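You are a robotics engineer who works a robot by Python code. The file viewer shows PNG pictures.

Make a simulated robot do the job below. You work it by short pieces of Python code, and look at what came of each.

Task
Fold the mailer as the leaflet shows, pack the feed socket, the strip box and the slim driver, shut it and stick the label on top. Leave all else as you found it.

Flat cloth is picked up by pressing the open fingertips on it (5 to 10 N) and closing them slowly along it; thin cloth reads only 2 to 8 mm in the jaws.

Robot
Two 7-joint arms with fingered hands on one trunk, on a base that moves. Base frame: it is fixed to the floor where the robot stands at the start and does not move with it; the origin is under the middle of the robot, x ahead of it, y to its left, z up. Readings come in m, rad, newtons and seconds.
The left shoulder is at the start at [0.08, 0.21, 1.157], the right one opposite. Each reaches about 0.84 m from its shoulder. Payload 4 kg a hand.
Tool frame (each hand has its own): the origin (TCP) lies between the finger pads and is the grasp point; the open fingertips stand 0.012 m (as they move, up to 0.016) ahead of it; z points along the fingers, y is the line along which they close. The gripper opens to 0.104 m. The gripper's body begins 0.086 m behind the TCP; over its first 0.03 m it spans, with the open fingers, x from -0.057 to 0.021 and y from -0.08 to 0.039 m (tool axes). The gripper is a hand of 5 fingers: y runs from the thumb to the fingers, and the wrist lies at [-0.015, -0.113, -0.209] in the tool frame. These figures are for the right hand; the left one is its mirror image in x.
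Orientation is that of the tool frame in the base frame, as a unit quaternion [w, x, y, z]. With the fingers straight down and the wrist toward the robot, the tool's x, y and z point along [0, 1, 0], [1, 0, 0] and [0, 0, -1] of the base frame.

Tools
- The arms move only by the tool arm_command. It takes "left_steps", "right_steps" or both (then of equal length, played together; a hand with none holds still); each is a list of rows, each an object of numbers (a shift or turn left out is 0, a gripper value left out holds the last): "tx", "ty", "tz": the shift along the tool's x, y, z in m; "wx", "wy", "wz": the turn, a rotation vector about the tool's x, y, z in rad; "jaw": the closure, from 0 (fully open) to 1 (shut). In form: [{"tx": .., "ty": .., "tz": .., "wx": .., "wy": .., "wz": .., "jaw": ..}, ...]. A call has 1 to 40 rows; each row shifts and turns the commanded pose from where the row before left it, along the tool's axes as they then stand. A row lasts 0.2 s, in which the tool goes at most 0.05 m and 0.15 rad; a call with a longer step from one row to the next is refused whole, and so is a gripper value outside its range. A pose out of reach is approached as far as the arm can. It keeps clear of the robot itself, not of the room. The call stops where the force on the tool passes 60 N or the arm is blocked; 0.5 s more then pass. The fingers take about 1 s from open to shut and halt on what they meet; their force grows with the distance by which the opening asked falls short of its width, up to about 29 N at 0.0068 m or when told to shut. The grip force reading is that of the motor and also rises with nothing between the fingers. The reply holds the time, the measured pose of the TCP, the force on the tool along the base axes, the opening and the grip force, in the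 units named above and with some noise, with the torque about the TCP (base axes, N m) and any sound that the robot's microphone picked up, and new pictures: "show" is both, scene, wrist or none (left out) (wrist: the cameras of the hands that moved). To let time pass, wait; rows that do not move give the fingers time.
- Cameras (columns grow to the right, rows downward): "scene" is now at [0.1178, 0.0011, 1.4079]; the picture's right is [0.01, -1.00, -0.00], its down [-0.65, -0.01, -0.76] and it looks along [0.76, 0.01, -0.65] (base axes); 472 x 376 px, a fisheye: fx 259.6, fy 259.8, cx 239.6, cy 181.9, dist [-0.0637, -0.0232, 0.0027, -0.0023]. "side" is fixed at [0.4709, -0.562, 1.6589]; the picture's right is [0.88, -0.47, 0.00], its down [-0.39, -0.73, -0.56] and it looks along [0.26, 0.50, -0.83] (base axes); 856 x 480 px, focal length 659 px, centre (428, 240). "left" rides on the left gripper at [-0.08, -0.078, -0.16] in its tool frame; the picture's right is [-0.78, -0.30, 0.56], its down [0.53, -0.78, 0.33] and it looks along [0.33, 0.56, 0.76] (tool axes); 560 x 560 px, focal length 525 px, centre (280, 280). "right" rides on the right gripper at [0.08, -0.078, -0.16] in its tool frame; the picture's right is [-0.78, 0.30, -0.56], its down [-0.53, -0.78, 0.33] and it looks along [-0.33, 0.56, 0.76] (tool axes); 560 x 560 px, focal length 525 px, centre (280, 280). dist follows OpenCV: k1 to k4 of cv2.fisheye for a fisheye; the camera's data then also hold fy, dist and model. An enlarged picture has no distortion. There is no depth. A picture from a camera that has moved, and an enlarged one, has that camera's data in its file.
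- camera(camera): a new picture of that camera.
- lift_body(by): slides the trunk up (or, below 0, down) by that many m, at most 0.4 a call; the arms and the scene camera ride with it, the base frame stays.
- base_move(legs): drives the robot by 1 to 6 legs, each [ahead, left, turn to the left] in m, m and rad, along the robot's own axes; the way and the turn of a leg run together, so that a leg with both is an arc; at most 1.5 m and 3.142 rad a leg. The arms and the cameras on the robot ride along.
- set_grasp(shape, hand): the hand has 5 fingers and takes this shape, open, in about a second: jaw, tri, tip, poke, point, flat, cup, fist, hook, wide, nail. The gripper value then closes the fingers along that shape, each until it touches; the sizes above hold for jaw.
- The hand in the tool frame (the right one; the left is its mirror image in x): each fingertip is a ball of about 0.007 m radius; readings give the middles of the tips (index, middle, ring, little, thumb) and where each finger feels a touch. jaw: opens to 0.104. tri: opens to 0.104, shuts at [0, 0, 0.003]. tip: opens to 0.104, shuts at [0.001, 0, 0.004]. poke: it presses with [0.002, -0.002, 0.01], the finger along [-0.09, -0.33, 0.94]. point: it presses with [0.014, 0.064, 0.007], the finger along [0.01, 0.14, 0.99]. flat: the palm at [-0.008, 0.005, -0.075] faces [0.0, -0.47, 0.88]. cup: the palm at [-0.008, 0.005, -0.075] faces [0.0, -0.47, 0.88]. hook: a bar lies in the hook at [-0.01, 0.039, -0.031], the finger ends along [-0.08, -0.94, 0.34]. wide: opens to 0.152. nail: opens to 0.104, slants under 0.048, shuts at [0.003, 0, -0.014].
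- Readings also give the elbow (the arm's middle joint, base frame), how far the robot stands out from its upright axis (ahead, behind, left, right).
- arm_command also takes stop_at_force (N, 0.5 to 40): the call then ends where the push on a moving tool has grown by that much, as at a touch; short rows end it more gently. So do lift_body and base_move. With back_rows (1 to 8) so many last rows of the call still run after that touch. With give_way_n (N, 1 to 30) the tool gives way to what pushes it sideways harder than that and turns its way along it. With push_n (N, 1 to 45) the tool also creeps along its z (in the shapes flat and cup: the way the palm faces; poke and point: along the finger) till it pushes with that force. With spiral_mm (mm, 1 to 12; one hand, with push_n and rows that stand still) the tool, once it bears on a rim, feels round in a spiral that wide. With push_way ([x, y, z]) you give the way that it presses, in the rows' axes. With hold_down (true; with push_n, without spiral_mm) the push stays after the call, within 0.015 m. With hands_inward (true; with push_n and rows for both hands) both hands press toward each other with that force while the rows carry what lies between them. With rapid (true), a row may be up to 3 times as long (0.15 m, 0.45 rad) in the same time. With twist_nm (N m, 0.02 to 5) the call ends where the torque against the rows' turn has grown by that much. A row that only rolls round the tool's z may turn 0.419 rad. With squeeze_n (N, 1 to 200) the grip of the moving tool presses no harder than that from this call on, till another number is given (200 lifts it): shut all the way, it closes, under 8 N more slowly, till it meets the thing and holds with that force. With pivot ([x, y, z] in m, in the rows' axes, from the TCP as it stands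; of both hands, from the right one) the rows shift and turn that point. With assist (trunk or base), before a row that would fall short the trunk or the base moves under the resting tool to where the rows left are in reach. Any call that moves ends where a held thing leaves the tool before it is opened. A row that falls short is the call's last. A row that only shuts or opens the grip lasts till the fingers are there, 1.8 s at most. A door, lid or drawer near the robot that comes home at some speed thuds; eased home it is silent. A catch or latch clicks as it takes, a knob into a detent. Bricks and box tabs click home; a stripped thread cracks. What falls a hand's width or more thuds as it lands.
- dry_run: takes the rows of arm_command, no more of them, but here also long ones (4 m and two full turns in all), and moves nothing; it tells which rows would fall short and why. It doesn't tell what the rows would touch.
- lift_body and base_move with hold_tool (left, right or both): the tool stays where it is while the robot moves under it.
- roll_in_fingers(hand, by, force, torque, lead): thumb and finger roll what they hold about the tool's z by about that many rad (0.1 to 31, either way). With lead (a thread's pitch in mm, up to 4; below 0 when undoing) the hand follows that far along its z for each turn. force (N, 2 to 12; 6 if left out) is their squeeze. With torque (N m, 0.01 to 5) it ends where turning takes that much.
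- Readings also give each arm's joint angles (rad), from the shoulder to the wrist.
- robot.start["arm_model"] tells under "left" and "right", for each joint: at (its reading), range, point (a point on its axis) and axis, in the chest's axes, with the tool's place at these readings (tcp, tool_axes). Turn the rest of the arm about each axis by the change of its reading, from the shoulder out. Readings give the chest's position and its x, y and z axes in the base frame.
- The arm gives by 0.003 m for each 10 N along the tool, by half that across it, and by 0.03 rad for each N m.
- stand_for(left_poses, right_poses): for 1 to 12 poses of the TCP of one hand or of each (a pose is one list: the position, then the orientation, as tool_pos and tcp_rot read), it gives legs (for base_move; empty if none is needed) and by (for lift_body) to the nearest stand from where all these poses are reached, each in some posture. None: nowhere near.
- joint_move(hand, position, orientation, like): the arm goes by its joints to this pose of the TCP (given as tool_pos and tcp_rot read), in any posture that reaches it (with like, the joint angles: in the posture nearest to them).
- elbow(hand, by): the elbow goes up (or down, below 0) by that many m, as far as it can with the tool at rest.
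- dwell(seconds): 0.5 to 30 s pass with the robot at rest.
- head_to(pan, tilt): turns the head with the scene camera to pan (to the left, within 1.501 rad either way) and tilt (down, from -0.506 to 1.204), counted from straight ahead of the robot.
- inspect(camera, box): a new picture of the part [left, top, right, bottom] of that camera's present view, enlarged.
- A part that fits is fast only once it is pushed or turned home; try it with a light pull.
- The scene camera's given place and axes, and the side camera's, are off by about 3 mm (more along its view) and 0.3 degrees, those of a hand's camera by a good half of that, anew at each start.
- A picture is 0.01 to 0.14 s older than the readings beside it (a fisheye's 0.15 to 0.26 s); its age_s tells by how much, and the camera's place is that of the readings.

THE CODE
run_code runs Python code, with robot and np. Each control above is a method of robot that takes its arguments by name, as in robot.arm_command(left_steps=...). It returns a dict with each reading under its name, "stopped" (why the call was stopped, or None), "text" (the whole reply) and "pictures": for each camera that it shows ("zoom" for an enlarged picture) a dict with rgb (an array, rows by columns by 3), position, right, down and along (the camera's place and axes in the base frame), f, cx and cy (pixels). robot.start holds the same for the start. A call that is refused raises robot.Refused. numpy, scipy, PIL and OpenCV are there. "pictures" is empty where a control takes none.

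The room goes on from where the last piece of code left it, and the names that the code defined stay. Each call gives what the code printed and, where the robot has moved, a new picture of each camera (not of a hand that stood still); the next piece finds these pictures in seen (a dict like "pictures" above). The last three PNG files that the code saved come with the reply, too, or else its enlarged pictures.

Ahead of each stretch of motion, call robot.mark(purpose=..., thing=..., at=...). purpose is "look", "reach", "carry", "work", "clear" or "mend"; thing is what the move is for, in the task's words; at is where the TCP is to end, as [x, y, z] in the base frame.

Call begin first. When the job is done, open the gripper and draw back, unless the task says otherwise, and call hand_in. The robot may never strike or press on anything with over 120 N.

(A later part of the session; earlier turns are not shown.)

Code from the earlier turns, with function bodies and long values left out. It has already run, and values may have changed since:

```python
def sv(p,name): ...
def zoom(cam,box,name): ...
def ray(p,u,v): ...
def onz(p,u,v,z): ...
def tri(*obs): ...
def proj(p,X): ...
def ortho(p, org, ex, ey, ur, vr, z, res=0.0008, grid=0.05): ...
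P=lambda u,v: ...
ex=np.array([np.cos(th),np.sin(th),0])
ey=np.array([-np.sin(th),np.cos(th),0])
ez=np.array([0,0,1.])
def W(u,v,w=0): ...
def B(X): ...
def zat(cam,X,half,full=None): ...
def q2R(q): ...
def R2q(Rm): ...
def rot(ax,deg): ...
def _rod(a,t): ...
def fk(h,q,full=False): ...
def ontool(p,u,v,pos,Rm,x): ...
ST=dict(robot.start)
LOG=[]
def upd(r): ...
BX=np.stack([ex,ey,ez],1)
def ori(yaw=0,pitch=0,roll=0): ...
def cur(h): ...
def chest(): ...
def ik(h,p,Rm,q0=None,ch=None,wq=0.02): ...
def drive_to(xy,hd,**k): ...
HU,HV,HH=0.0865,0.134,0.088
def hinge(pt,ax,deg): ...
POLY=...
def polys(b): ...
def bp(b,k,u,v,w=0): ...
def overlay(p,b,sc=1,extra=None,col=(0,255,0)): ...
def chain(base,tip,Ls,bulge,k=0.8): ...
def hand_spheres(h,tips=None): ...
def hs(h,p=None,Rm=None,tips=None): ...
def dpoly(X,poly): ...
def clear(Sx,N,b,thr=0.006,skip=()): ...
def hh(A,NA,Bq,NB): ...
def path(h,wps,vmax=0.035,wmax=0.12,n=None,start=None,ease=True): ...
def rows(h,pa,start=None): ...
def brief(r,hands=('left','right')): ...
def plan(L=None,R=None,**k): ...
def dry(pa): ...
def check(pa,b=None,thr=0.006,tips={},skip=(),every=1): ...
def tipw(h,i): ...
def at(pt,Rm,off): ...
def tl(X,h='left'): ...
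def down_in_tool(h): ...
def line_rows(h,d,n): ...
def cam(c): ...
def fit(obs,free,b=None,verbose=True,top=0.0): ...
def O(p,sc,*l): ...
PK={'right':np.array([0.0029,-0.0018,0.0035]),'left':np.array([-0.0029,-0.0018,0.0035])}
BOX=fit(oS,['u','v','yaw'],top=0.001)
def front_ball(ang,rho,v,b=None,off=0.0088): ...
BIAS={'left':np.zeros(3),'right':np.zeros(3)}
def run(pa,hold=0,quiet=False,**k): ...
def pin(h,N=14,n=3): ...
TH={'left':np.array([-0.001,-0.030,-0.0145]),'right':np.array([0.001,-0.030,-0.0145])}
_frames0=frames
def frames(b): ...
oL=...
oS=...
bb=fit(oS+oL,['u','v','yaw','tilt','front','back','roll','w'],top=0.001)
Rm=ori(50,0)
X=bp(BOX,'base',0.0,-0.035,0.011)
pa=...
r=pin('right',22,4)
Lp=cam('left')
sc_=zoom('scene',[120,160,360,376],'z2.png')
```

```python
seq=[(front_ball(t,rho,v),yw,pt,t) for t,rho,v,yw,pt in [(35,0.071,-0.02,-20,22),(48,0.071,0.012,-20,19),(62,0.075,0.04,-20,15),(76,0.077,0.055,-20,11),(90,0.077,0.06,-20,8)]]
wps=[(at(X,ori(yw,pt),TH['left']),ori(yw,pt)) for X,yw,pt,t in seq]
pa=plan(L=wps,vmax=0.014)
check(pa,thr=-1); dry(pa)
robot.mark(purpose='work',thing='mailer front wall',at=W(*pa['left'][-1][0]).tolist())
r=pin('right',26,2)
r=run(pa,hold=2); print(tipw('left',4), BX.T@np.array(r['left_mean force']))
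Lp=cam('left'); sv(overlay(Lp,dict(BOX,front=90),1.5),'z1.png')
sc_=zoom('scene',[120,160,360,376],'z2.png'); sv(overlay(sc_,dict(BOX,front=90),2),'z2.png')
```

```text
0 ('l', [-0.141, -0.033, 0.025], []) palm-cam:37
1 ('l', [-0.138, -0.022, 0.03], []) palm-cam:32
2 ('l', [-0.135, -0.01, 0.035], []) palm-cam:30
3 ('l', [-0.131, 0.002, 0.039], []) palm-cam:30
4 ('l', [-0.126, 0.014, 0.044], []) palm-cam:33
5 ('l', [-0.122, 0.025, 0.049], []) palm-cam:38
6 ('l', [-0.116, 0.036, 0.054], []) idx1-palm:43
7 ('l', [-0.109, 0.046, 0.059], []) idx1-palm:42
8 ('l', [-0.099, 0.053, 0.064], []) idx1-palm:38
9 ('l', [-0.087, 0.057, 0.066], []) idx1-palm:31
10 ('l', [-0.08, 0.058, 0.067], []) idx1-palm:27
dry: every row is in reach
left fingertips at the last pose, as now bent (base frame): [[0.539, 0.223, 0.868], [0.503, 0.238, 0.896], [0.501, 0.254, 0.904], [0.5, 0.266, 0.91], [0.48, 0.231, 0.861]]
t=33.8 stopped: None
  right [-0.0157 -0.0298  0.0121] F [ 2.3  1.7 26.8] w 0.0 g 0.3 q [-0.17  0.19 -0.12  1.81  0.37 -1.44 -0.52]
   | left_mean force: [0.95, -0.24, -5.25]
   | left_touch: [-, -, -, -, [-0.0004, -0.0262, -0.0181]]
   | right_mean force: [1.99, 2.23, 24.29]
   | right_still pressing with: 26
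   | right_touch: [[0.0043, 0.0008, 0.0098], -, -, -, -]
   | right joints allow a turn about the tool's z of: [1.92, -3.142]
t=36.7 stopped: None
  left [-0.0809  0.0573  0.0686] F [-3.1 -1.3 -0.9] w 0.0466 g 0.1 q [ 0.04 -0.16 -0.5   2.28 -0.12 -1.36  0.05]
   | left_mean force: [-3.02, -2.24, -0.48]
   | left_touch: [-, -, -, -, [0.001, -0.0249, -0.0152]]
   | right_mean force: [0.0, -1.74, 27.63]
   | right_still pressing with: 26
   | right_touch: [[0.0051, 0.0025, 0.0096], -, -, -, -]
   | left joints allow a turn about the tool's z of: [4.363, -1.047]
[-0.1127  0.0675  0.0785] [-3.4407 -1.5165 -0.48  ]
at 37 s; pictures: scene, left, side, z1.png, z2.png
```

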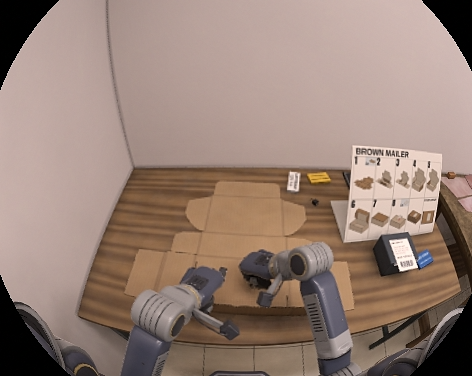

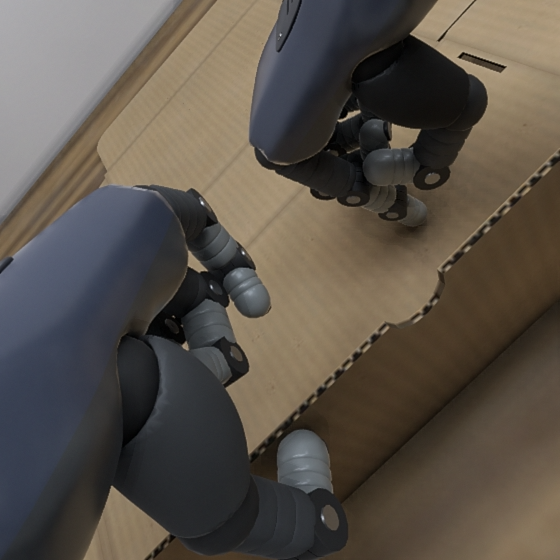

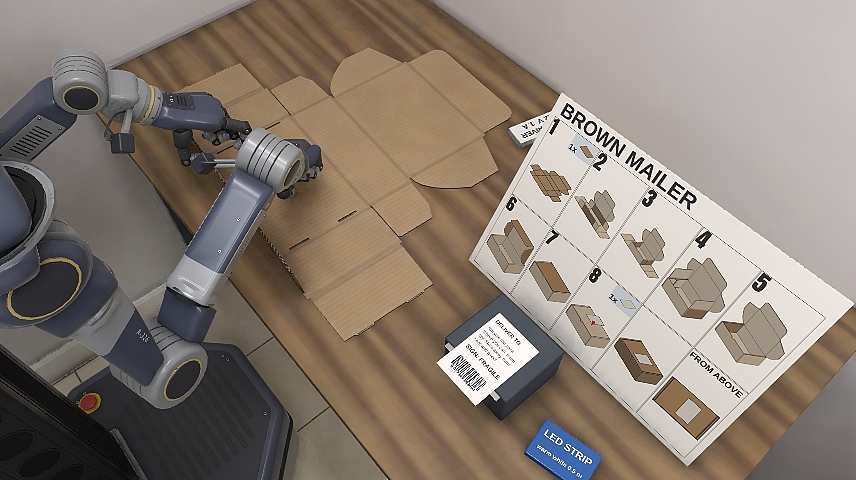

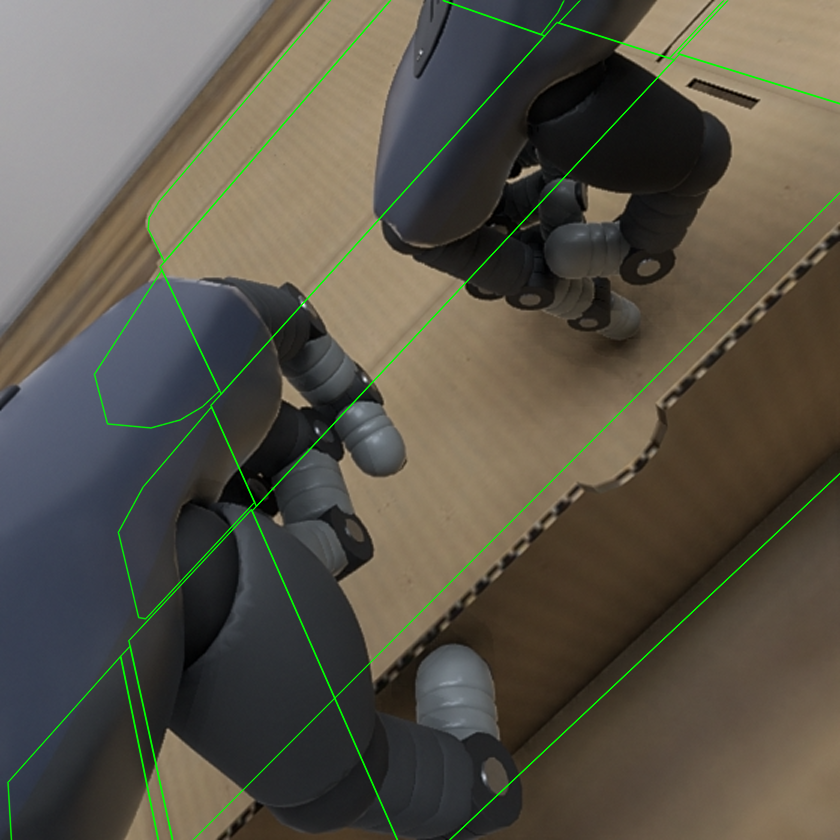

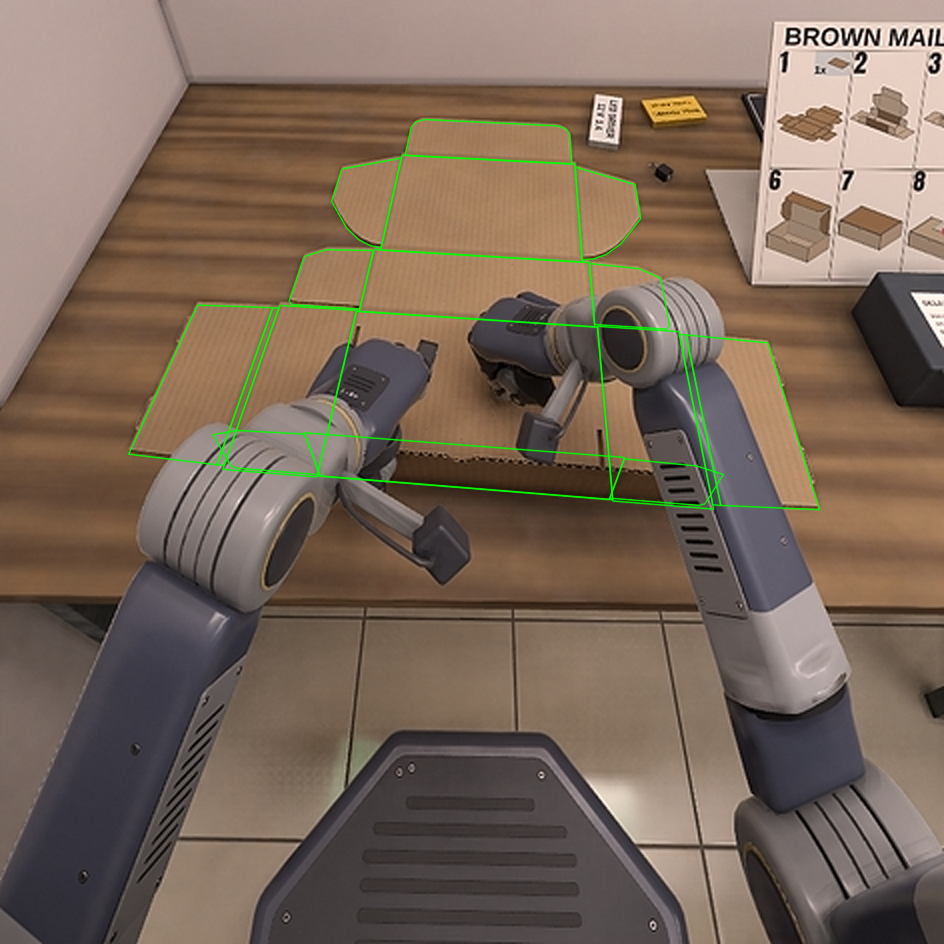

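```python
o=O(Lp,1.5,(583,485,'front',(-.1745,.01)),(661,405,'front',(-.1745,-.01)))+O(sc_,2,(455,456,'front',(-.1745,.011)),(483,459,'front',(-.1745,-.011)))
bb=fit(o,['front','w'],dict(BOX,front=85)); bb=fit(o,['front'],dict(BOX,front=85))
Rl=ori(-20,8)
pa={'left':[(at(front_ball(t,0.077,0.066),Rl,TH['left']),Rl,None) for t in (96,104,111,116,118)]}
check(pa,b=lambda i:dict(BOX,front=(90,98,105,110,112)[i]),thr=0.01)
robot.mark(purpose='work',thing='mailer front wall',at=W(*pa['left'][-1][0]).tolist())
r=run(pa,hold=2); print(tipw('left',4), BX.T@np.array(r['left_mean force']))
Lp1=cam('left'); sv(overlay(Lp1,dict(BOX,front=112),1.5),'z1.png')
pa={'left':[(at(front_ball(t,0.077,0.066),Rl,TH['left']),Rl,None) for t in (112,102,92,85)]}
r=run(pa,hold=2); print(tipw('left',4), BX.T@np.array(r['left_mean force']))
Lp=cam('left'); sv(overlay(Lp,dict(BOX,front=90),1.5),'z2.png')
sc_=zoom('scene',[170,230,320,350],'z3.png'); sv(overlay(sc_,dict(BOX,front=90),2),'z3.png')
```

```text
{'front': 82.9071, 'w': 0.0062} res mm [ 2.1 -0.9  2.1 -0.4 -6.9 -1.  -7.4 -1.8]
{'front': 84.8683} res mm [ 3.  -0.4  2.4  0.7 -6.5 -1.7 -7.2 -2.5]
0 ('l', [-0.071, 0.063, 0.067], ['front/th3:-5']) idx1-palm:29
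1 ('l', [-0.061, 0.063, 0.067], ['front/th3:-5']) idx1-palm:26
2 ('l', [-0.051, 0.062, 0.065], ['front/th3:-5']) idx1-palm:24
3 ('l', [-0.045, 0.062, 0.063], ['front/th3:-5']) idx1-palm:24
4 ('l', [-0.042, 0.061, 0.062], ['front/th3:-5']) idx1-palm:24
t=38.1 stopped: None
  left [-0.0423  0.0617  0.0634] F [-4.7  1.4  0. ] w 0.0464 g 0.1 q [ 0.07 -0.03 -0.47  2.17 -0.05 -1.36  0.04]
   | left_mean force: [-3.97, -0.37, -0.44]
   | left_touch: [-, -, -, -, [0.0035, -0.0263, -0.0063]]
   | right_mean force: [0.02, -2.31, 27.58]
   | right_still pressing with: 26
   | right_touch: [[0.0051, 0.003, 0.0104], -, -, -, -]
   | left joints allow a turn about the tool's z of: [4.189, -1.222]
[-0.0742  0.0715  0.0733] [-3.9535  0.5174 -0.44  ]
t=40.2 stopped: None
  left [-0.0836  0.0647  0.0634] F [-0.5  0.   0.3] w 0.046 g 0.0 q [ 0.05 -0.19 -0.47  2.29 -0.11 -1.34  0.01]
   | left_mean force: [-0.49, -0.41, 0.33]
   | left_touch: [-, -, -, -, [0.001, -0.024, -0.0152]]
   | right_mean force: [-0.59, -2.14, 27.59]
   | right_still pressing with: 26
   | right_touch: [[0.0056, 0.0029, 0.0096], -, -, -, -]
   | left joints allow a turn about the tool's z of: [4.363, -1.047]
[-0.1152  0.0748  0.0736] [-0.5686 -0.2915  0.33  ]
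at 40 s; pictures: scene, left, side, z1.png, z2.png, z3.png
```

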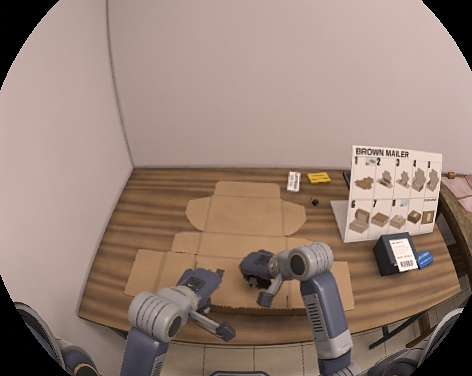

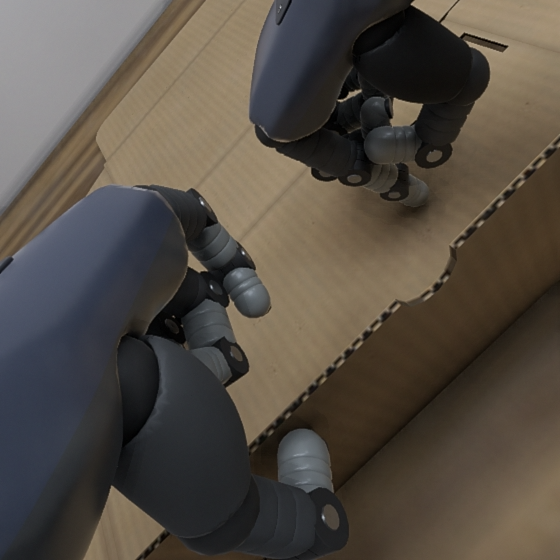

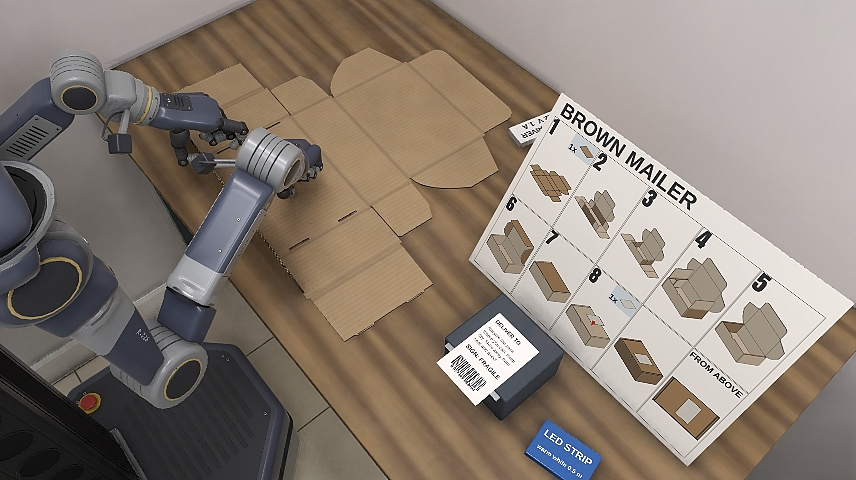

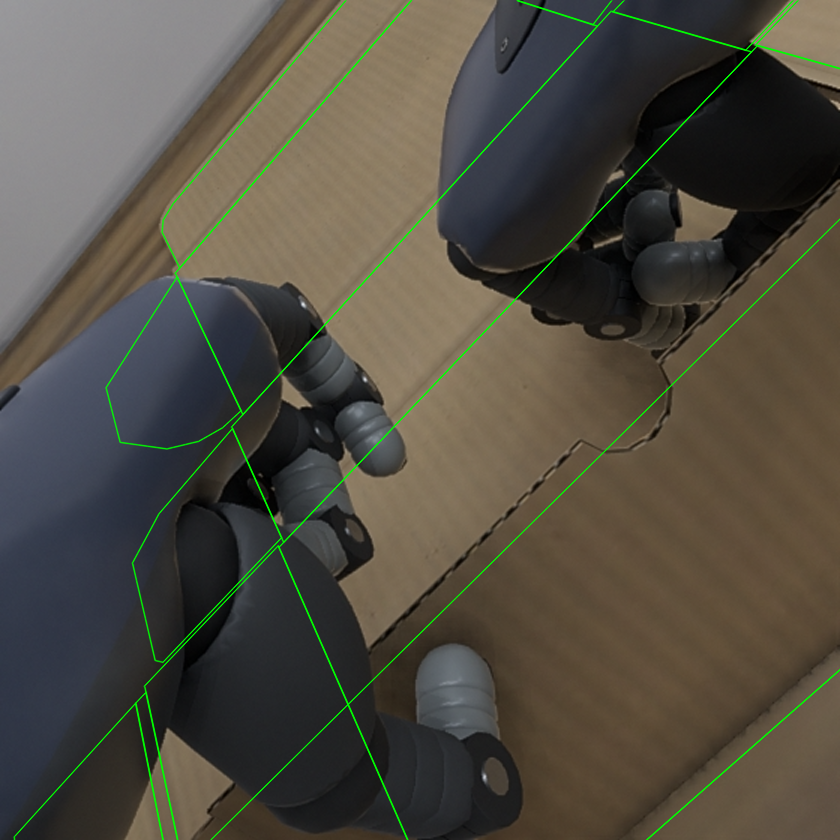

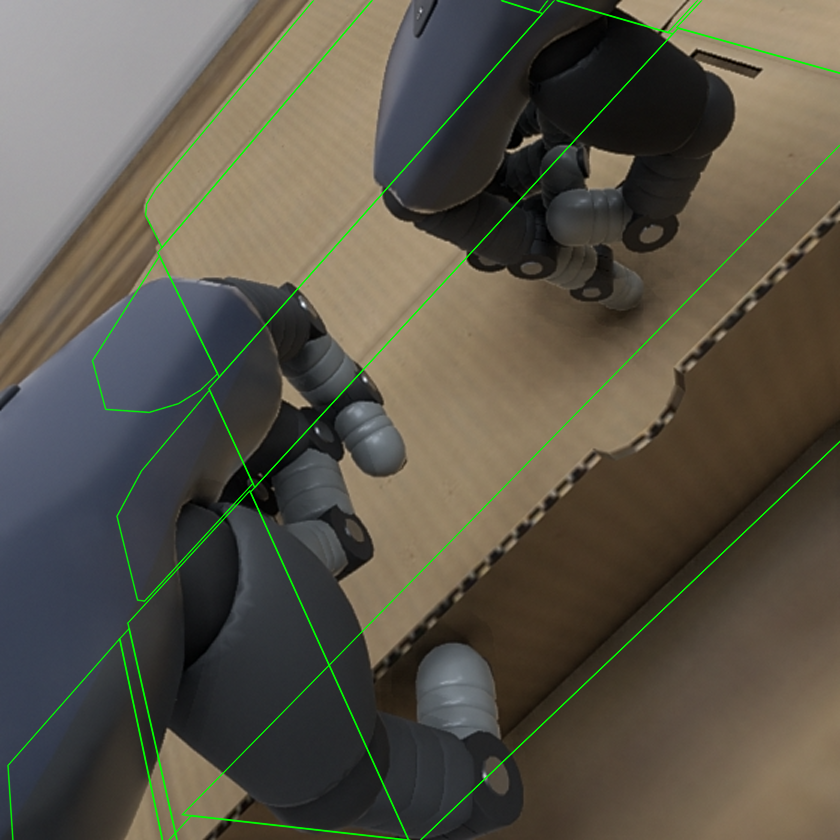

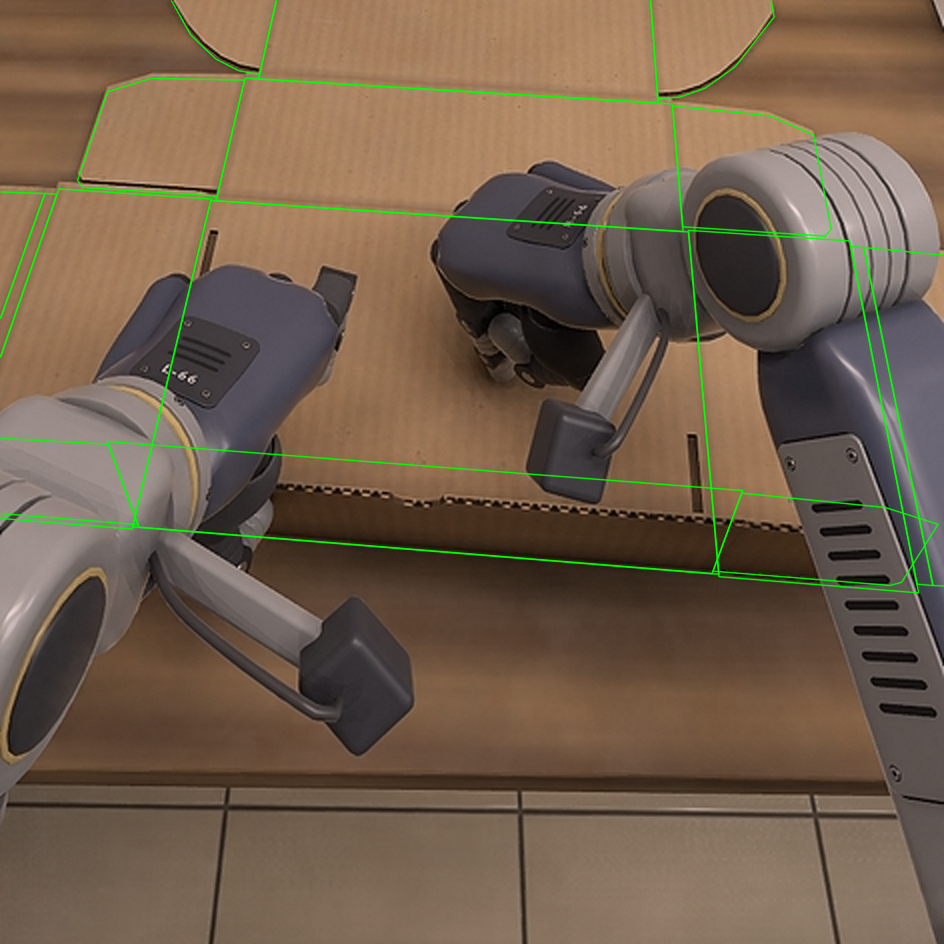

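```python
o1=O(Lp1,1.5,(580,442,'front',(-.1745,.01)),(662,357,'front',(-.1745,-.01)))
o2=O(Lp,1.5,(598,452,'front',(-.1745,.01)),(678,371,'front',(-.1745,-.01)))
o3=O(sc_,2,(391,493,'front',(-.1745,.01)),(443,499,'front',(-.1745,-.01)))
for o,a0 in ((o1,118),(o2,83),(o3,83)): fit(o,['front'],dict(BOX,front=a0))
print([B(tri(o2[i][:3],o3[i][:3])[0]) for i in (0,1)], bp(dict(BOX,front=83),'front',-.1745,0.01),bp(dict(BOX,front=83),'front',-.1745,-0.01))
t0=tipw('right',0); off=np.array(ST['right_fingertips'][0]); print(t0)
for yw,pt,du in [(72,-3,0),(65,-8,0),(60,0,0.02),(50,0,0.03)]:
    Rm=ori(yw,pt); pp=at(t0+[du,0,0],Rm,off); Hr=hs('right',pp,Rm)
    print(yw,pt,du,ik('right',pp,Rm)[:3])
    for t in (120,130,138):
        Rl=ori(-8,8); Hl=hs('left',at(front_ball(t,0.077,0.085),Rl,TH['left']),Rl)
        print('   ',t,clear(*Hr,dict(BOX,front=t),0.02,skip=('base','table')),clear(*Hl,dict(BOX,front=t),0.02,skip=('base','table')),hh(*Hl,*Hr))
```

```text
{'front': 118.6534} res mm [ 2.  -2.  -0.6  1.4]
{'front': 83.6293} res mm [ 0.8 -0.9  0.   0. ]
{'front': 82.421} res mm [ 1.2  0.5 -0.1 -0.4]
[array([-0.1174,  0.019 ,  0.0919]), array([-0.1194, -0.0015,  0.0924])] [-0.1151  0.018   0.0873] [-0.1164 -0.002   0.0873]
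[-0.0193 -0.0314  0.0095]
72 -3 0 (array([-0.1228,  0.3369, -0.136 ,  1.6574,  0.5366, -1.6307, -0.867 ]), np.float64(6.671592994787639e-06), np.float64(6.690621101242e-05))
    120 [] ['front/th3:3'] idx1-palm:56
    130 ['front/th1:7'] ['front/th3:2'] cam-cam:54
    138 ['front/th1:-1'] ['front/th3:2'] cam-cam:50
65 -8 0 (array([-0.1632,  0.3547, -0.1606,  1.6661,  0.4175, -1.6442, -0.7022]), np.float64(4.7791423600086525e-06), np.float64(4.72060173465604e-05))
    120 ['front/th1:18'] ['front/th3:3'] cam-cam:35
    130 ['front/th1:5'] ['front/th3:2'] cam-cam:28
    138 ['front/th1:-5'] ['front/th3:2'] cam-cam:23
60 0 0.02 (array([-0.1333,  0.3047, -0.1104,  1.6765,  0.4827, -1.5046, -0.7164]), np.float64(4.7859494374248724e-06), np.float64(4.4331064913759467e-05))
    120 [] ['front/th3:3'] cam-cam:52
    130 ['front/th1:19'] ['front/th3:2'] cam-cam:44
    138 ['front/th1:10'] ['front/th3:2'] cam-cam:39
50 0 0.03 (array([-0.1629,  0.2875, -0.1107,  1.698 ,  0.381 , -1.4364, -0.5412]), np.float64(2.96059441705464e-06), np.float64(1.541521939309946e-05))
    120 [] ['front/th3:3'] cam-cam:39
    130 [] ['front/th3:2'] cam-cam:30
    138 ['front/th1:14'] ['front/th3:2'] cam-cam:23
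at 40 s; pictures: none, as the robot has not moved
```

```python
BIAS['right']=np.array([0,0,-0.0075])
Rm=ori(57,0); X=np.array([t0[0]+0.03,t0[1]-0.002,0.0105])
Rl=ori(-10,8)
pa=plan(R=[(at(t0+[0.003,0,0.008],ori(51,0),PK['right']),ori(51,0)),(at(X+[-0.003,0,0.007],ori(56,0),PK['right']),ori(56,0)),(at(X,Rm,PK['right']),Rm)],vmax=0.015)
robot.mark(purpose='work',thing='mailer base (hold down)',at=W(*pa['right'][-1][0]).tolist())
r=run(pa); r=pin('right',20,3)
wps=[(at(front_ball(t,0.078,v),ori(yw,8),TH['left']),ori(yw,8)) for t,v,yw in ((100,0.075,-15),(116,0.08,-11),(130.5,0.08,-10))]
pa=plan(L=wps,vmax=0.014); check(pa,thr=-1,every=2)
robot.mark(purpose='work',thing='mailer front wall',at=W(*pa['left'][-1][0]).tolist())
r=run(pa,hold=2); print(tipw('left',4), BX.T@np.array(r['left_mean force']))
Lp1=cam('left'); sv(overlay(Lp1,dict(BOX,front=130),1.5),'z1.png')
pa=plan(L=[(at(front_ball(t,0.079,0.08),Rl,TH['left']),Rl) for t in (105,80)],vmax=0.02)
robot.mark(purpose='clear',thing='mailer front wall',at=W(*pa['left'][-1][0]).tolist())
r=run(pa); print(tipw('left',4))
Lp=cam('left'); sv(overlay(Lp,dict(BOX,front=90),1.5),'z2.png')
sc_=zoom('scene',[170,230,320,350],'z3.png'); sv(overlay(sc_,dict(BOX,front=90),2),'z3.png')
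```

```text
t=41.5 stopped: None
  right [ 0.0117 -0.0306  0.0125] F [-0.6  4.1 13.8] w 0.0 g 0.0 q [-0.14  0.32 -0.11  1.67  0.46 -1.49 -0.66]
   | left_touch: [-, -, -, -, [0.0011, -0.024, -0.0148]]
   | right_touch: [[0.0046, 0.0033, 0.0109], -, -, -, -]
   | right joints allow a turn about the tool's z of: [1.571, -2.793]
t=42.6 stopped: None
  right [ 0.0124 -0.0295  0.0126] F [-0.9  5.1 20.8] w 0.0 g 0.1 q [-0.14  0.31 -0.11  1.66  0.46 -1.48 -0.66]
   | left_mean force: [-0.37, -0.46, 0.21]
   | left_touch: [-, -, -, -, [0.0013, -0.0243, -0.0151]]
   | right_mean force: [-2.15, 4.48, 18.43]
   | right_still pressing with: 20
   | right_touch: [[0.0056, 0.0024, 0.01], -, -, -, -]
   | right joints allow a turn about the tool's z of: [1.571, -2.793]
0 ('l', [-0.079, 0.069, 0.065], []) idx1-palm:46
2 ('l', [-0.055, 0.078, 0.067], []) idx1-palm:45
4 ('l', [-0.03, 0.08, 0.058], []) idx1-palm:43
t=44.6 stopped: None
  left [-0.0245  0.0798  0.0564] F [-3.9 -0.5  2.1] w 0.046 g 0.0 q [ 0.07 -0.01 -0.48  2.12 -0.18 -1.34  0.21]
   | left_mean force: [-3.73, -1.75, 1.09]
   | left_touch: [-, -, -, -, [0.0023, -0.026, -0.0065]]
   | right_mean force: [-2.9, 2.59, 19.93]
   | right_still pressing with: 20
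   | right_touch: [[0.0057, 0.0026, 0.0109], -, -, -, -]
   | left joints allow a turn about the tool's z of: [4.189, -1.047]
[-0.0576  0.084   0.0661] [-4.0247 -0.8815  1.09  ]
t=46.2 stopped: None
  left [-0.0908  0.0829  0.0646] F [-0.7  0.1  0.6] w 0.0457 g 0.1 q [ 0.02 -0.25 -0.5   2.32 -0.3  -1.33  0.2 ]
   | right_still pressing with: 20
   | right_touch: [[0.0051, 0.0031, 0.0115], -, -, -, -]
   | left joints allow a turn about the tool's z of: [1.571, -0.873]
[-0.1222  0.0881  0.0755]
at 46 s; pictures: scene, right, left, side, z1.png, z2.png, z3.png
```

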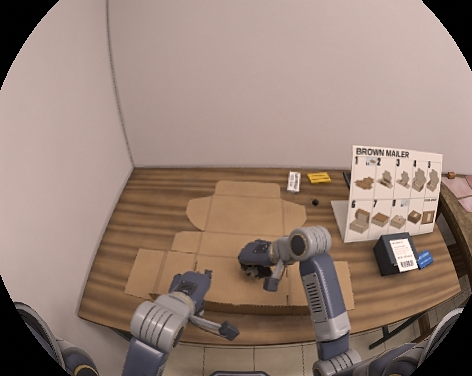

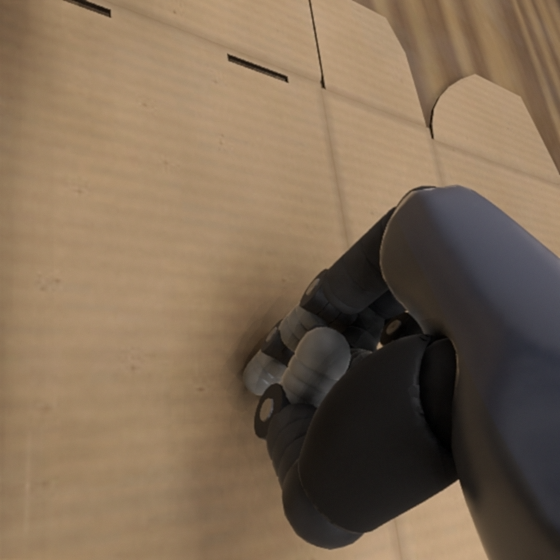

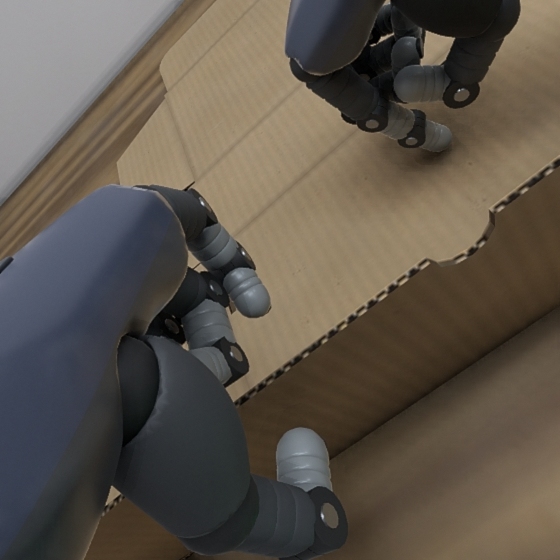

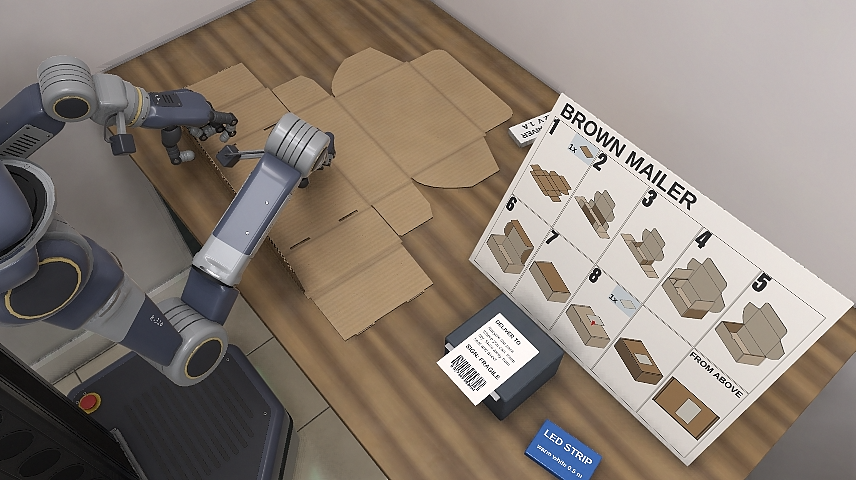

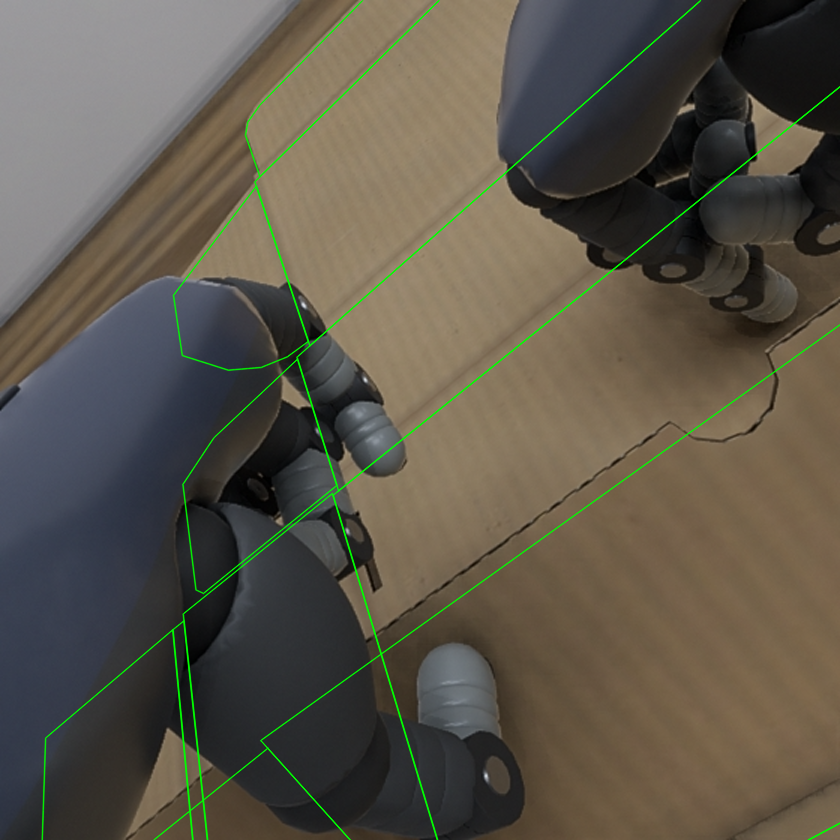

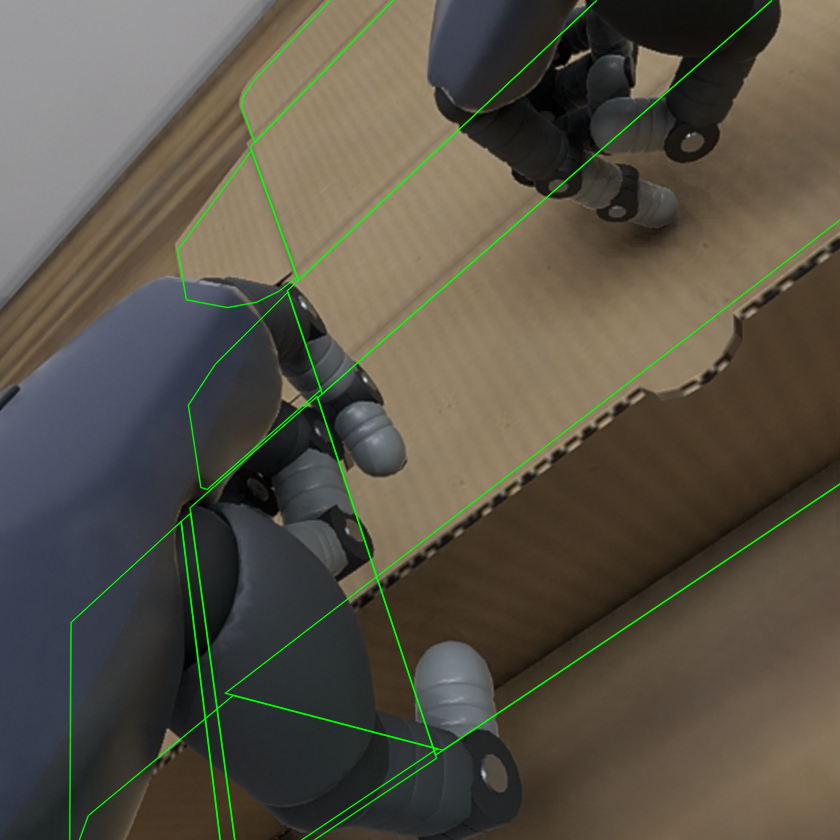

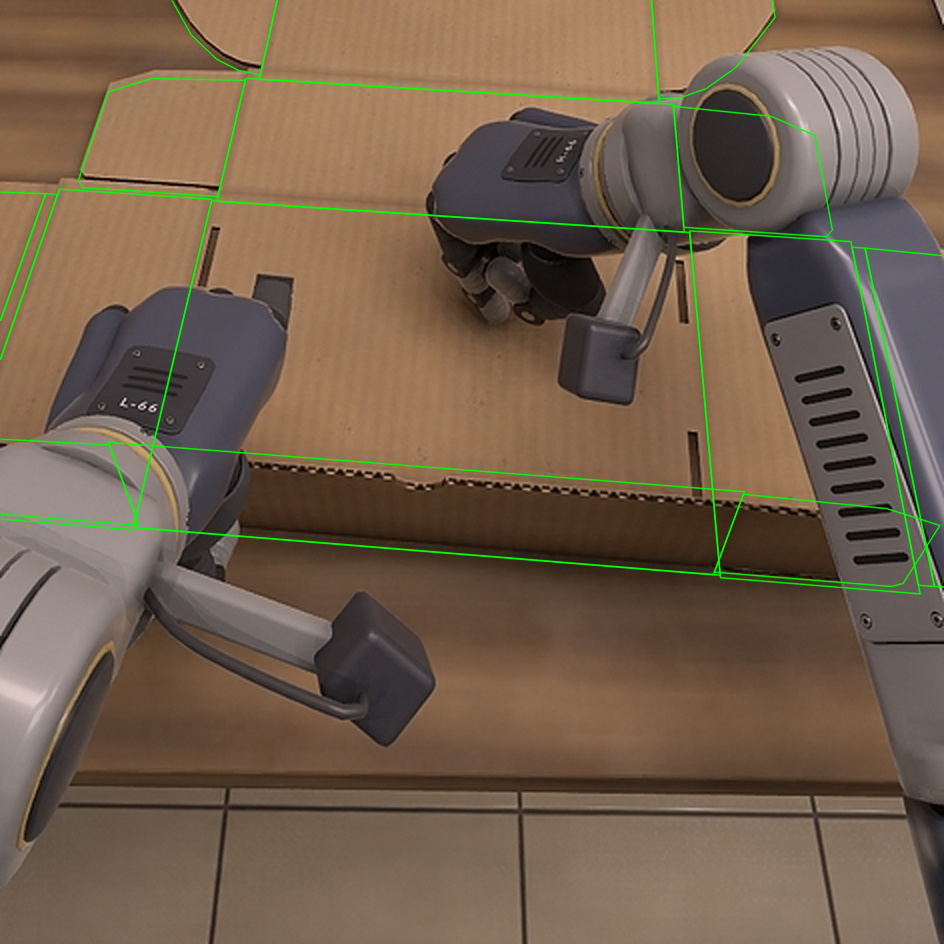

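```python
BOX['w']=0.002
o1=O(Lp1,1.5,(670,423,'front',(-.1755,.01)),(767,352,'front',(-.1755,-.01)))
o2=O(Lp,1.5,(641,390,'front',(-.1755,.01)),(735,317,'front',(-.1755,-.01)))
o3=O(sc_,2,(393,476,'front',(-.1755,.01)),(445,480,'front',(-.1755,-.01)))
o4=O(sc_,2,(218,188,'base',(0.088,.131)),(657,98,'lid',(0.176,-.1225)),(260,71,'lid',(0.176,.1225)),(699,432,'base',(-.029,-.1295)),(78,178,'eBL',(.0895,.209)))
BOX=fit(o4,['u','v','yaw'])
for o,a0 in ((o1,130),(o2,86),(o3,86)): fit(o,['front'],dict(BOX,front=a0))
print([B(tri(o2[i][:3],o3[i][:3])[0]) for i in (0,1)], bp(dict(BOX,front=86),'front',-.1755,0.01),bp(dict(BOX,front=86),'front',-.1755,-0.01))
sd=zoom('side',[230,200,350,320],'z1.png'); sv(overlay(sd,dict(BOX,front=86)),'z1.png')
```

```text
{'u': -0.015, 'v': 0.0029, 'yaw': -3.7506} res mm [-1.   1.6  0.3 -2.9 -0.4 -1.4 -1.5  1.7  2.7  0.8]
{'front': 126.9264} res mm [ 1.1 -0.8 -0.1  0.3]
{'front': 84.4889} res mm [ 2.2 -2.   1.7 -1.3]
{'front': 84.0425} res mm [-0.2 -0.  -1.6 -0.1]
[array([-0.1098,  0.0204,  0.0908]), array([-0.1093, -0.0009,  0.0878])] [-0.1069  0.019   0.0908] [-0.1082 -0.001   0.0908]
at 46 s; pictures: z1.png
```

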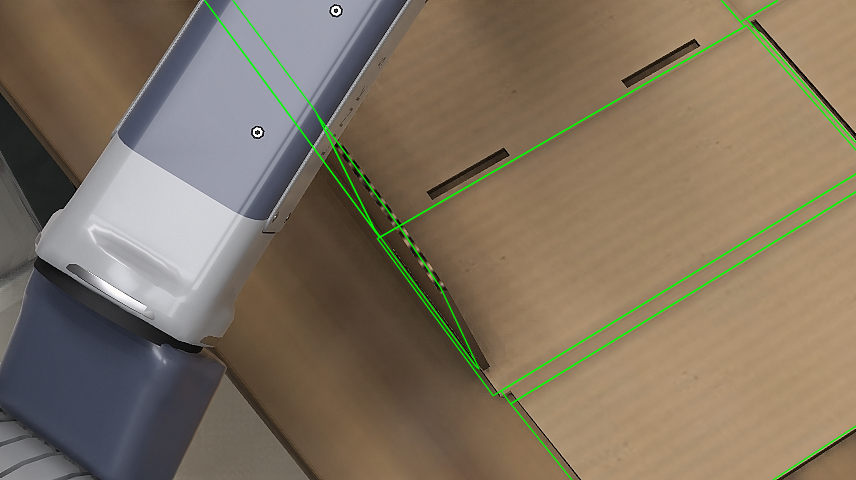

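```python
BOX.update(u=-0.0165,v=0.002,yaw=-3.75,front=85)
TIPS={'poke':[[0.0029,-0.0012,0.0025],[-0.0088,-0.0043,-0.0464],[-0.0256,-0.0067,-0.0549],[-0.0375,-0.0081,-0.0619],[0.0061,-0.0028,-0.0408]],
'jaw':[[0.006,0.059,0.003],[-0.011,0.059,0.004],[-0.028,0.06,0],[-0.043,0.057,-0.019],[0,-0.06,0.002]],
'jawshut':[[0.006,0.007,0.004],[-0.011,0.007,0.004],[-0.027,0.008,0],[-0.042,0.01,-0.012],[0,-0.008,0.003]],
'point':[[0.014,0.063,0.0],[-0.0088,-0.0043,-0.0464],[-0.0256,-0.0067,-0.0549],[-0.0375,-0.0081,-0.0619],[0.0061,-0.0028,-0.0408]],
'flat':[[0.014,0.102,-0.024],[-0.008,0.106,-0.02],[-0.03,0.1,-0.025],[-0.053,0.085,-0.035],[0.042,0.02,-0.03]]}
def tips(name,h): t=np.array(TIPS[name],float); return t*[-1,1,1] if h=='left' else t
def mind(Sx,b,keys):
    T=frames(b); return min((dpoly((Sx[:,:3]-T[k][:3,3])@T[k][:3,:3],POLY[k])-Sx[:,3]).min() for k in keys)
B0=dict(BOX,u=0,v=0,yaw=0)
LIDK=['back','lid','tuck','dustR','eBR']
Ts={a:frames(dict(B0,back=a,lid=6)) for a in range(100,146,3)}
def md(Sx,T,keys): return min((dpoly((Sx[:,:3]-T[k][:3,3])@T[k][:3,:3],POLY[k])-Sx[:,3]).min() for k in keys)
Tf=frames(dict(B0,front=76))
import itertools
for name,ti in (('poke',0),('point',0),('flat',1)):
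    res=[]; tp=tips(name,'right')
    for yw,pt,rl in itertools.product((0,20,40,60,75,90),(-10,0,10,20,30),(-30,-15,0,15,30,45)):
        Rm=ori(yw,pt,rl); S0,N=hs('right',np.zeros(3),Rm,tp); tipc=Rm@tp[ti]
        if (S0[:,2]-S0[:,3]).min()<tipc[2]-0.0085: continue
        for uu,vv in itertools.product((-0.045,-0.03,-0.015,0),(-0.095,-0.07)):
            Sx=S0.copy(); Sx[:,:3]+=np.array([uu,vv,0.009])-tipc
            if md(Sx,Tf,['front','eFR'])<0: continue
            best=0
            for a_,T in Ts.items():
                if md(Sx,T,LIDK)<0.002: break
                best=a_
            res.append((best,yw,pt,rl,uu,vv))
    res.sort(reverse=True); print(name,res[:14])
```

```text
poke [(133, 40, 30, 45, -0.03, -0.095), (133, 40, 20, 45, -0.045, -0.095), (130, 60, 30, 45, -0.045, -0.07), (130, 60, 30, 45, -0.045, -0.095), (130, 60, 30, 30, -0.045, -0.07), (130, 60, 30, 30, -0.045, -0.095), (130, 40, 20, 30, -0.045, -0.095), (130, 0, 20, 0, -0.03, -0.07), (130, 0, 20, 0, -0.03, -0.095), (127, 90, 30, -30, -0.03, -0.07), (127, 90, 30, -30, -0.03, -0.095), (127, 90, 20, -30, -0.03, -0.095), (127, 75, 30, 45, -0.045, -0.07), (127, 75, 30, 45, -0.045, -0.095)]
point [(133, 75, 20, -15, -0.045, -0.095), (133, 60, 10, 30, -0.03, -0.07), (133, 60, 10, 30, -0.03, -0.095), (133, 60, 10, 15, -0.03, -0.095), (133, 40, 10, 30, 0, -0.07), (133, 40, 10, 30, 0, -0.095), (133, 40, 10, 15, 0, -0.095), (130, 90, 20, -30, -0.045, -0.07), (130, 90, 20, -30, -0.045, -0.095), (130, 75, 10, 15, -0.045, -0.095), (130, 60, 0, 30, -0.045, -0.095), (130, 40, 10, 15, 0, -0.07), (130, 40, 0, 30, -0.015, -0.095), (127, 90, 10, -30, -0.045, -0.07)]
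flat [(133, 90, 0, 0, -0.03, -0.095), (133, 75, 0, 15, -0.015, -0.095), (133, 20, -10, 15, -0.015, -0.07), (133, 20, -10, 15, -0.015, -0.095), (130, 75, 0, 0, 0, -0.095), (124, 90, 0, 0, -0.015, -0.095), (124, 75, 0, 15, -0.015, -0.07), (124, 75, 0, 0, 0, -0.07), (124, 60, -10, 15, 0, -0.095), (121, 90, 0, 15, -0.03, -0.07), (121, 90, 0, 15, -0.03, -0.095), (121, 90, 0, 0, -0.03, -0.07), (121, 75, 0, 15, 0, -0.07), (121, 75, 0, 15, 0, -0.095)]
at 46 s; pictures: none, as the robot has not moved
```

```python
def ikbest(h,p,Rm,ch=None,seeds=None):
    sg=1
    seeds=seeds or [ST[h+'_joint angles'],[0,0.3,0,1.8,0,-1.5,0],[0.5,0.3,-0.8,1.8,1.0,-1.5,-1],[-0.5,0.3,0.8,1.8,-1.0,-1.5,1],[0,0.5,0,1.2,1.5,-1,1.5],[0,0.5,0,1.2,-1.5,-1,-1.5]]
    out=[ik(h,p,Rm,q0=s,ch=ch,wq=0.01) for s in seeds]; out.sort(key=lambda o:(round(o[1]+o[2]*0.1,3),np.abs(o[0]-np.array(ST[h+'_joint angles'])).sum())); return out[0]
def chs(du=0,dv=0,dz=0,turn=0):
    cp,cR=chest(); return cp+du*ex+dv*ey+dz*ez, rot([0,0,1],turn)@cR
def fmt(o): return '%s e=%.3f/%.2f el=%s'%(o[0].round(2),o[1],o[2],o[3].round(2))
print(B(chest()[0]))
for dz in (0,0.06,0.12):
  for vv in (-0.06,0.0,0.04):
    for pt,rl in ((5,0),(15,0),(10,-20)):
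        print(dz,vv,pt,rl,fmt(ikbest('right',(-0.11,vv,0.145),ori(-4,pt,rl),chs(dz=dz))))
```

```text
[-0.4476 -0.0008  0.3763]
0 -0.06 5 0 [-0.94  0.23  0.1   2.34 -0.63 -1.98  0.47] e=0.000/0.00 el=[-0.34 -0.17  0.08]
0 -0.06 15 0 [-0.59  0.06 -0.42  2.38 -0.77 -1.81  0.64] e=0.000/0.00 el=[-0.37 -0.22  0.08]
0 -0.06 10 -20 [-1.23  0.28  0.18  2.17 -1.04 -1.98  0.3 ] e=0.000/0.00 el=[-0.35 -0.15  0.08]
0 0.0 5 0 [-1.14  0.35  0.15  2.17 -0.75 -1.98  0.57] e=0.000/0.00 el=[-0.34 -0.13  0.09]
0 0.0 15 0 [-0.9   0.22 -0.26  2.2  -0.83 -1.89  0.74] e=0.000/0.00 el=[-0.34 -0.18  0.08]
0 0.0 10 -20 [-1.34  0.42  0.21  1.97 -1.1  -1.98  0.38] e=0.000/0.00 el=[-0.35 -0.11  0.09]
0 0.04 5 0 [-1.18  0.43  0.1   2.04 -0.77 -1.98  0.65] e=0.000/0.00 el=[-0.33 -0.11  0.1 ]
0 0.04 15 0 [-1.06  0.32 -0.16  2.07 -0.87 -1.9   0.78] e=0.000/0.00 el=[-0.33 -0.15  0.09]
0 0.04 10 -20 [-1.37  0.51  0.19  1.82 -1.11 -1.98  0.45] e=0.000/0.00 el=[-0.35 -0.08  0.11]
0.06 -0.06 5 0 [-0.39 -0.02 -0.45  2.28 -0.57 -1.73  0.66] e=0.000/0.00 el=[-0.39 -0.23  0.14]
0.06 -0.06 15 0 [-0.43 -0.19 -0.51  2.29 -0.8  -1.49  0.77] e=0.000/0.00 el=[-0.43 -0.25  0.15]
0.06 -0.06 10 -20 [-0.68  0.1  -0.41  2.09 -0.89 -1.9   0.58] e=0.000/0.00 el=[-0.36 -0.21  0.14]
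0.06 0.0 5 0 [-0.76  0.15 -0.27  2.12 -0.62 -1.83  0.81] e=0.000/0.00 el=[-0.35 -0.2   0.14]
0.06 0.0 15 0 [-0.63  0.03 -0.52  2.12 -0.82 -1.69  0.92] e=0.000/0.00 el=[-0.37 -0.22  0.14]
0.06 0.0 10 -20 [-0.98  0.26 -0.22  1.91 -0.91 -1.96  0.65] e=0.000/0.00 el=[-0.33 -0.17  0.14]
0.06 0.04 5 0 [-0.96  0.25 -0.15  1.99 -0.66 -1.85  0.86] e=0.000/0.00 el=[-0.34 -0.17  0.14]
0.06 0.04 15 0 [-0.86  0.16 -0.37  2.   -0.82 -1.75  0.98] e=0.000/0.00 el=[-0.35 -0.19  0.14]
0.06 0.04 10 -20 [-1.13  0.37 -0.11  1.77 -0.93 -1.96  0.69] e=0.000/0.00 el=[-0.33 -0.13  0.15]
0.12 -0.06 5 0 [-0.33 -0.2  -0.45  2.16 -0.6  -1.44  0.74] e=0.000/0.00 el=[-0.44 -0.24  0.21]
0.12 -0.06 15 0 [-0.62 -0.31 -0.3   2.15 -0.82 -1.29  0.95] e=0.000/0.00 el=[-0.46 -0.28  0.22]
0.12 -0.06 10 -20 [-0.45 -0.05 -0.6   1.98 -0.9  -1.7   0.73] e=0.000/0.00 el=[-0.39 -0.23  0.2 ]
0.12 0.0 5 0 [-0.52 -0.   -0.49  2.02 -0.63 -1.61  0.92] e=0.000/0.00 el=[-0.38 -0.23  0.2 ]
0.12 0.0 15 0 [-0.63 -0.11 -0.48  2.   -0.86 -1.47  1.05] e=0.000/0.00 el=[-0.4  -0.25  0.2 ]
0.12 0.0 10 -20 [-0.84  0.15 -0.36  1.8  -0.86 -1.83  0.83] e=0.000/0.00 el=[-0.35 -0.2   0.2 ]
0.12 0.04 5 0 [-0.77  0.12 -0.35  1.9  -0.63 -1.67  1.01] e=0.000/0.00 el=[-0.35 -0.2   0.2 ]
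0.12 0.04 15 0 [-0.68  0.04 -0.54  1.89 -0.84 -1.58  1.13] e=0.000/0.00 el=[-0.37 -0.22  0.2 ]
0.12 0.04 10 -20 [-1.04  0.26 -0.22  1.67 -0.86 -1.85  0.87] e=0.000/0.00 el=[-0.34 -0.16  0.2 ]
at 46 s; pictures: none, as the robot has not moved
```

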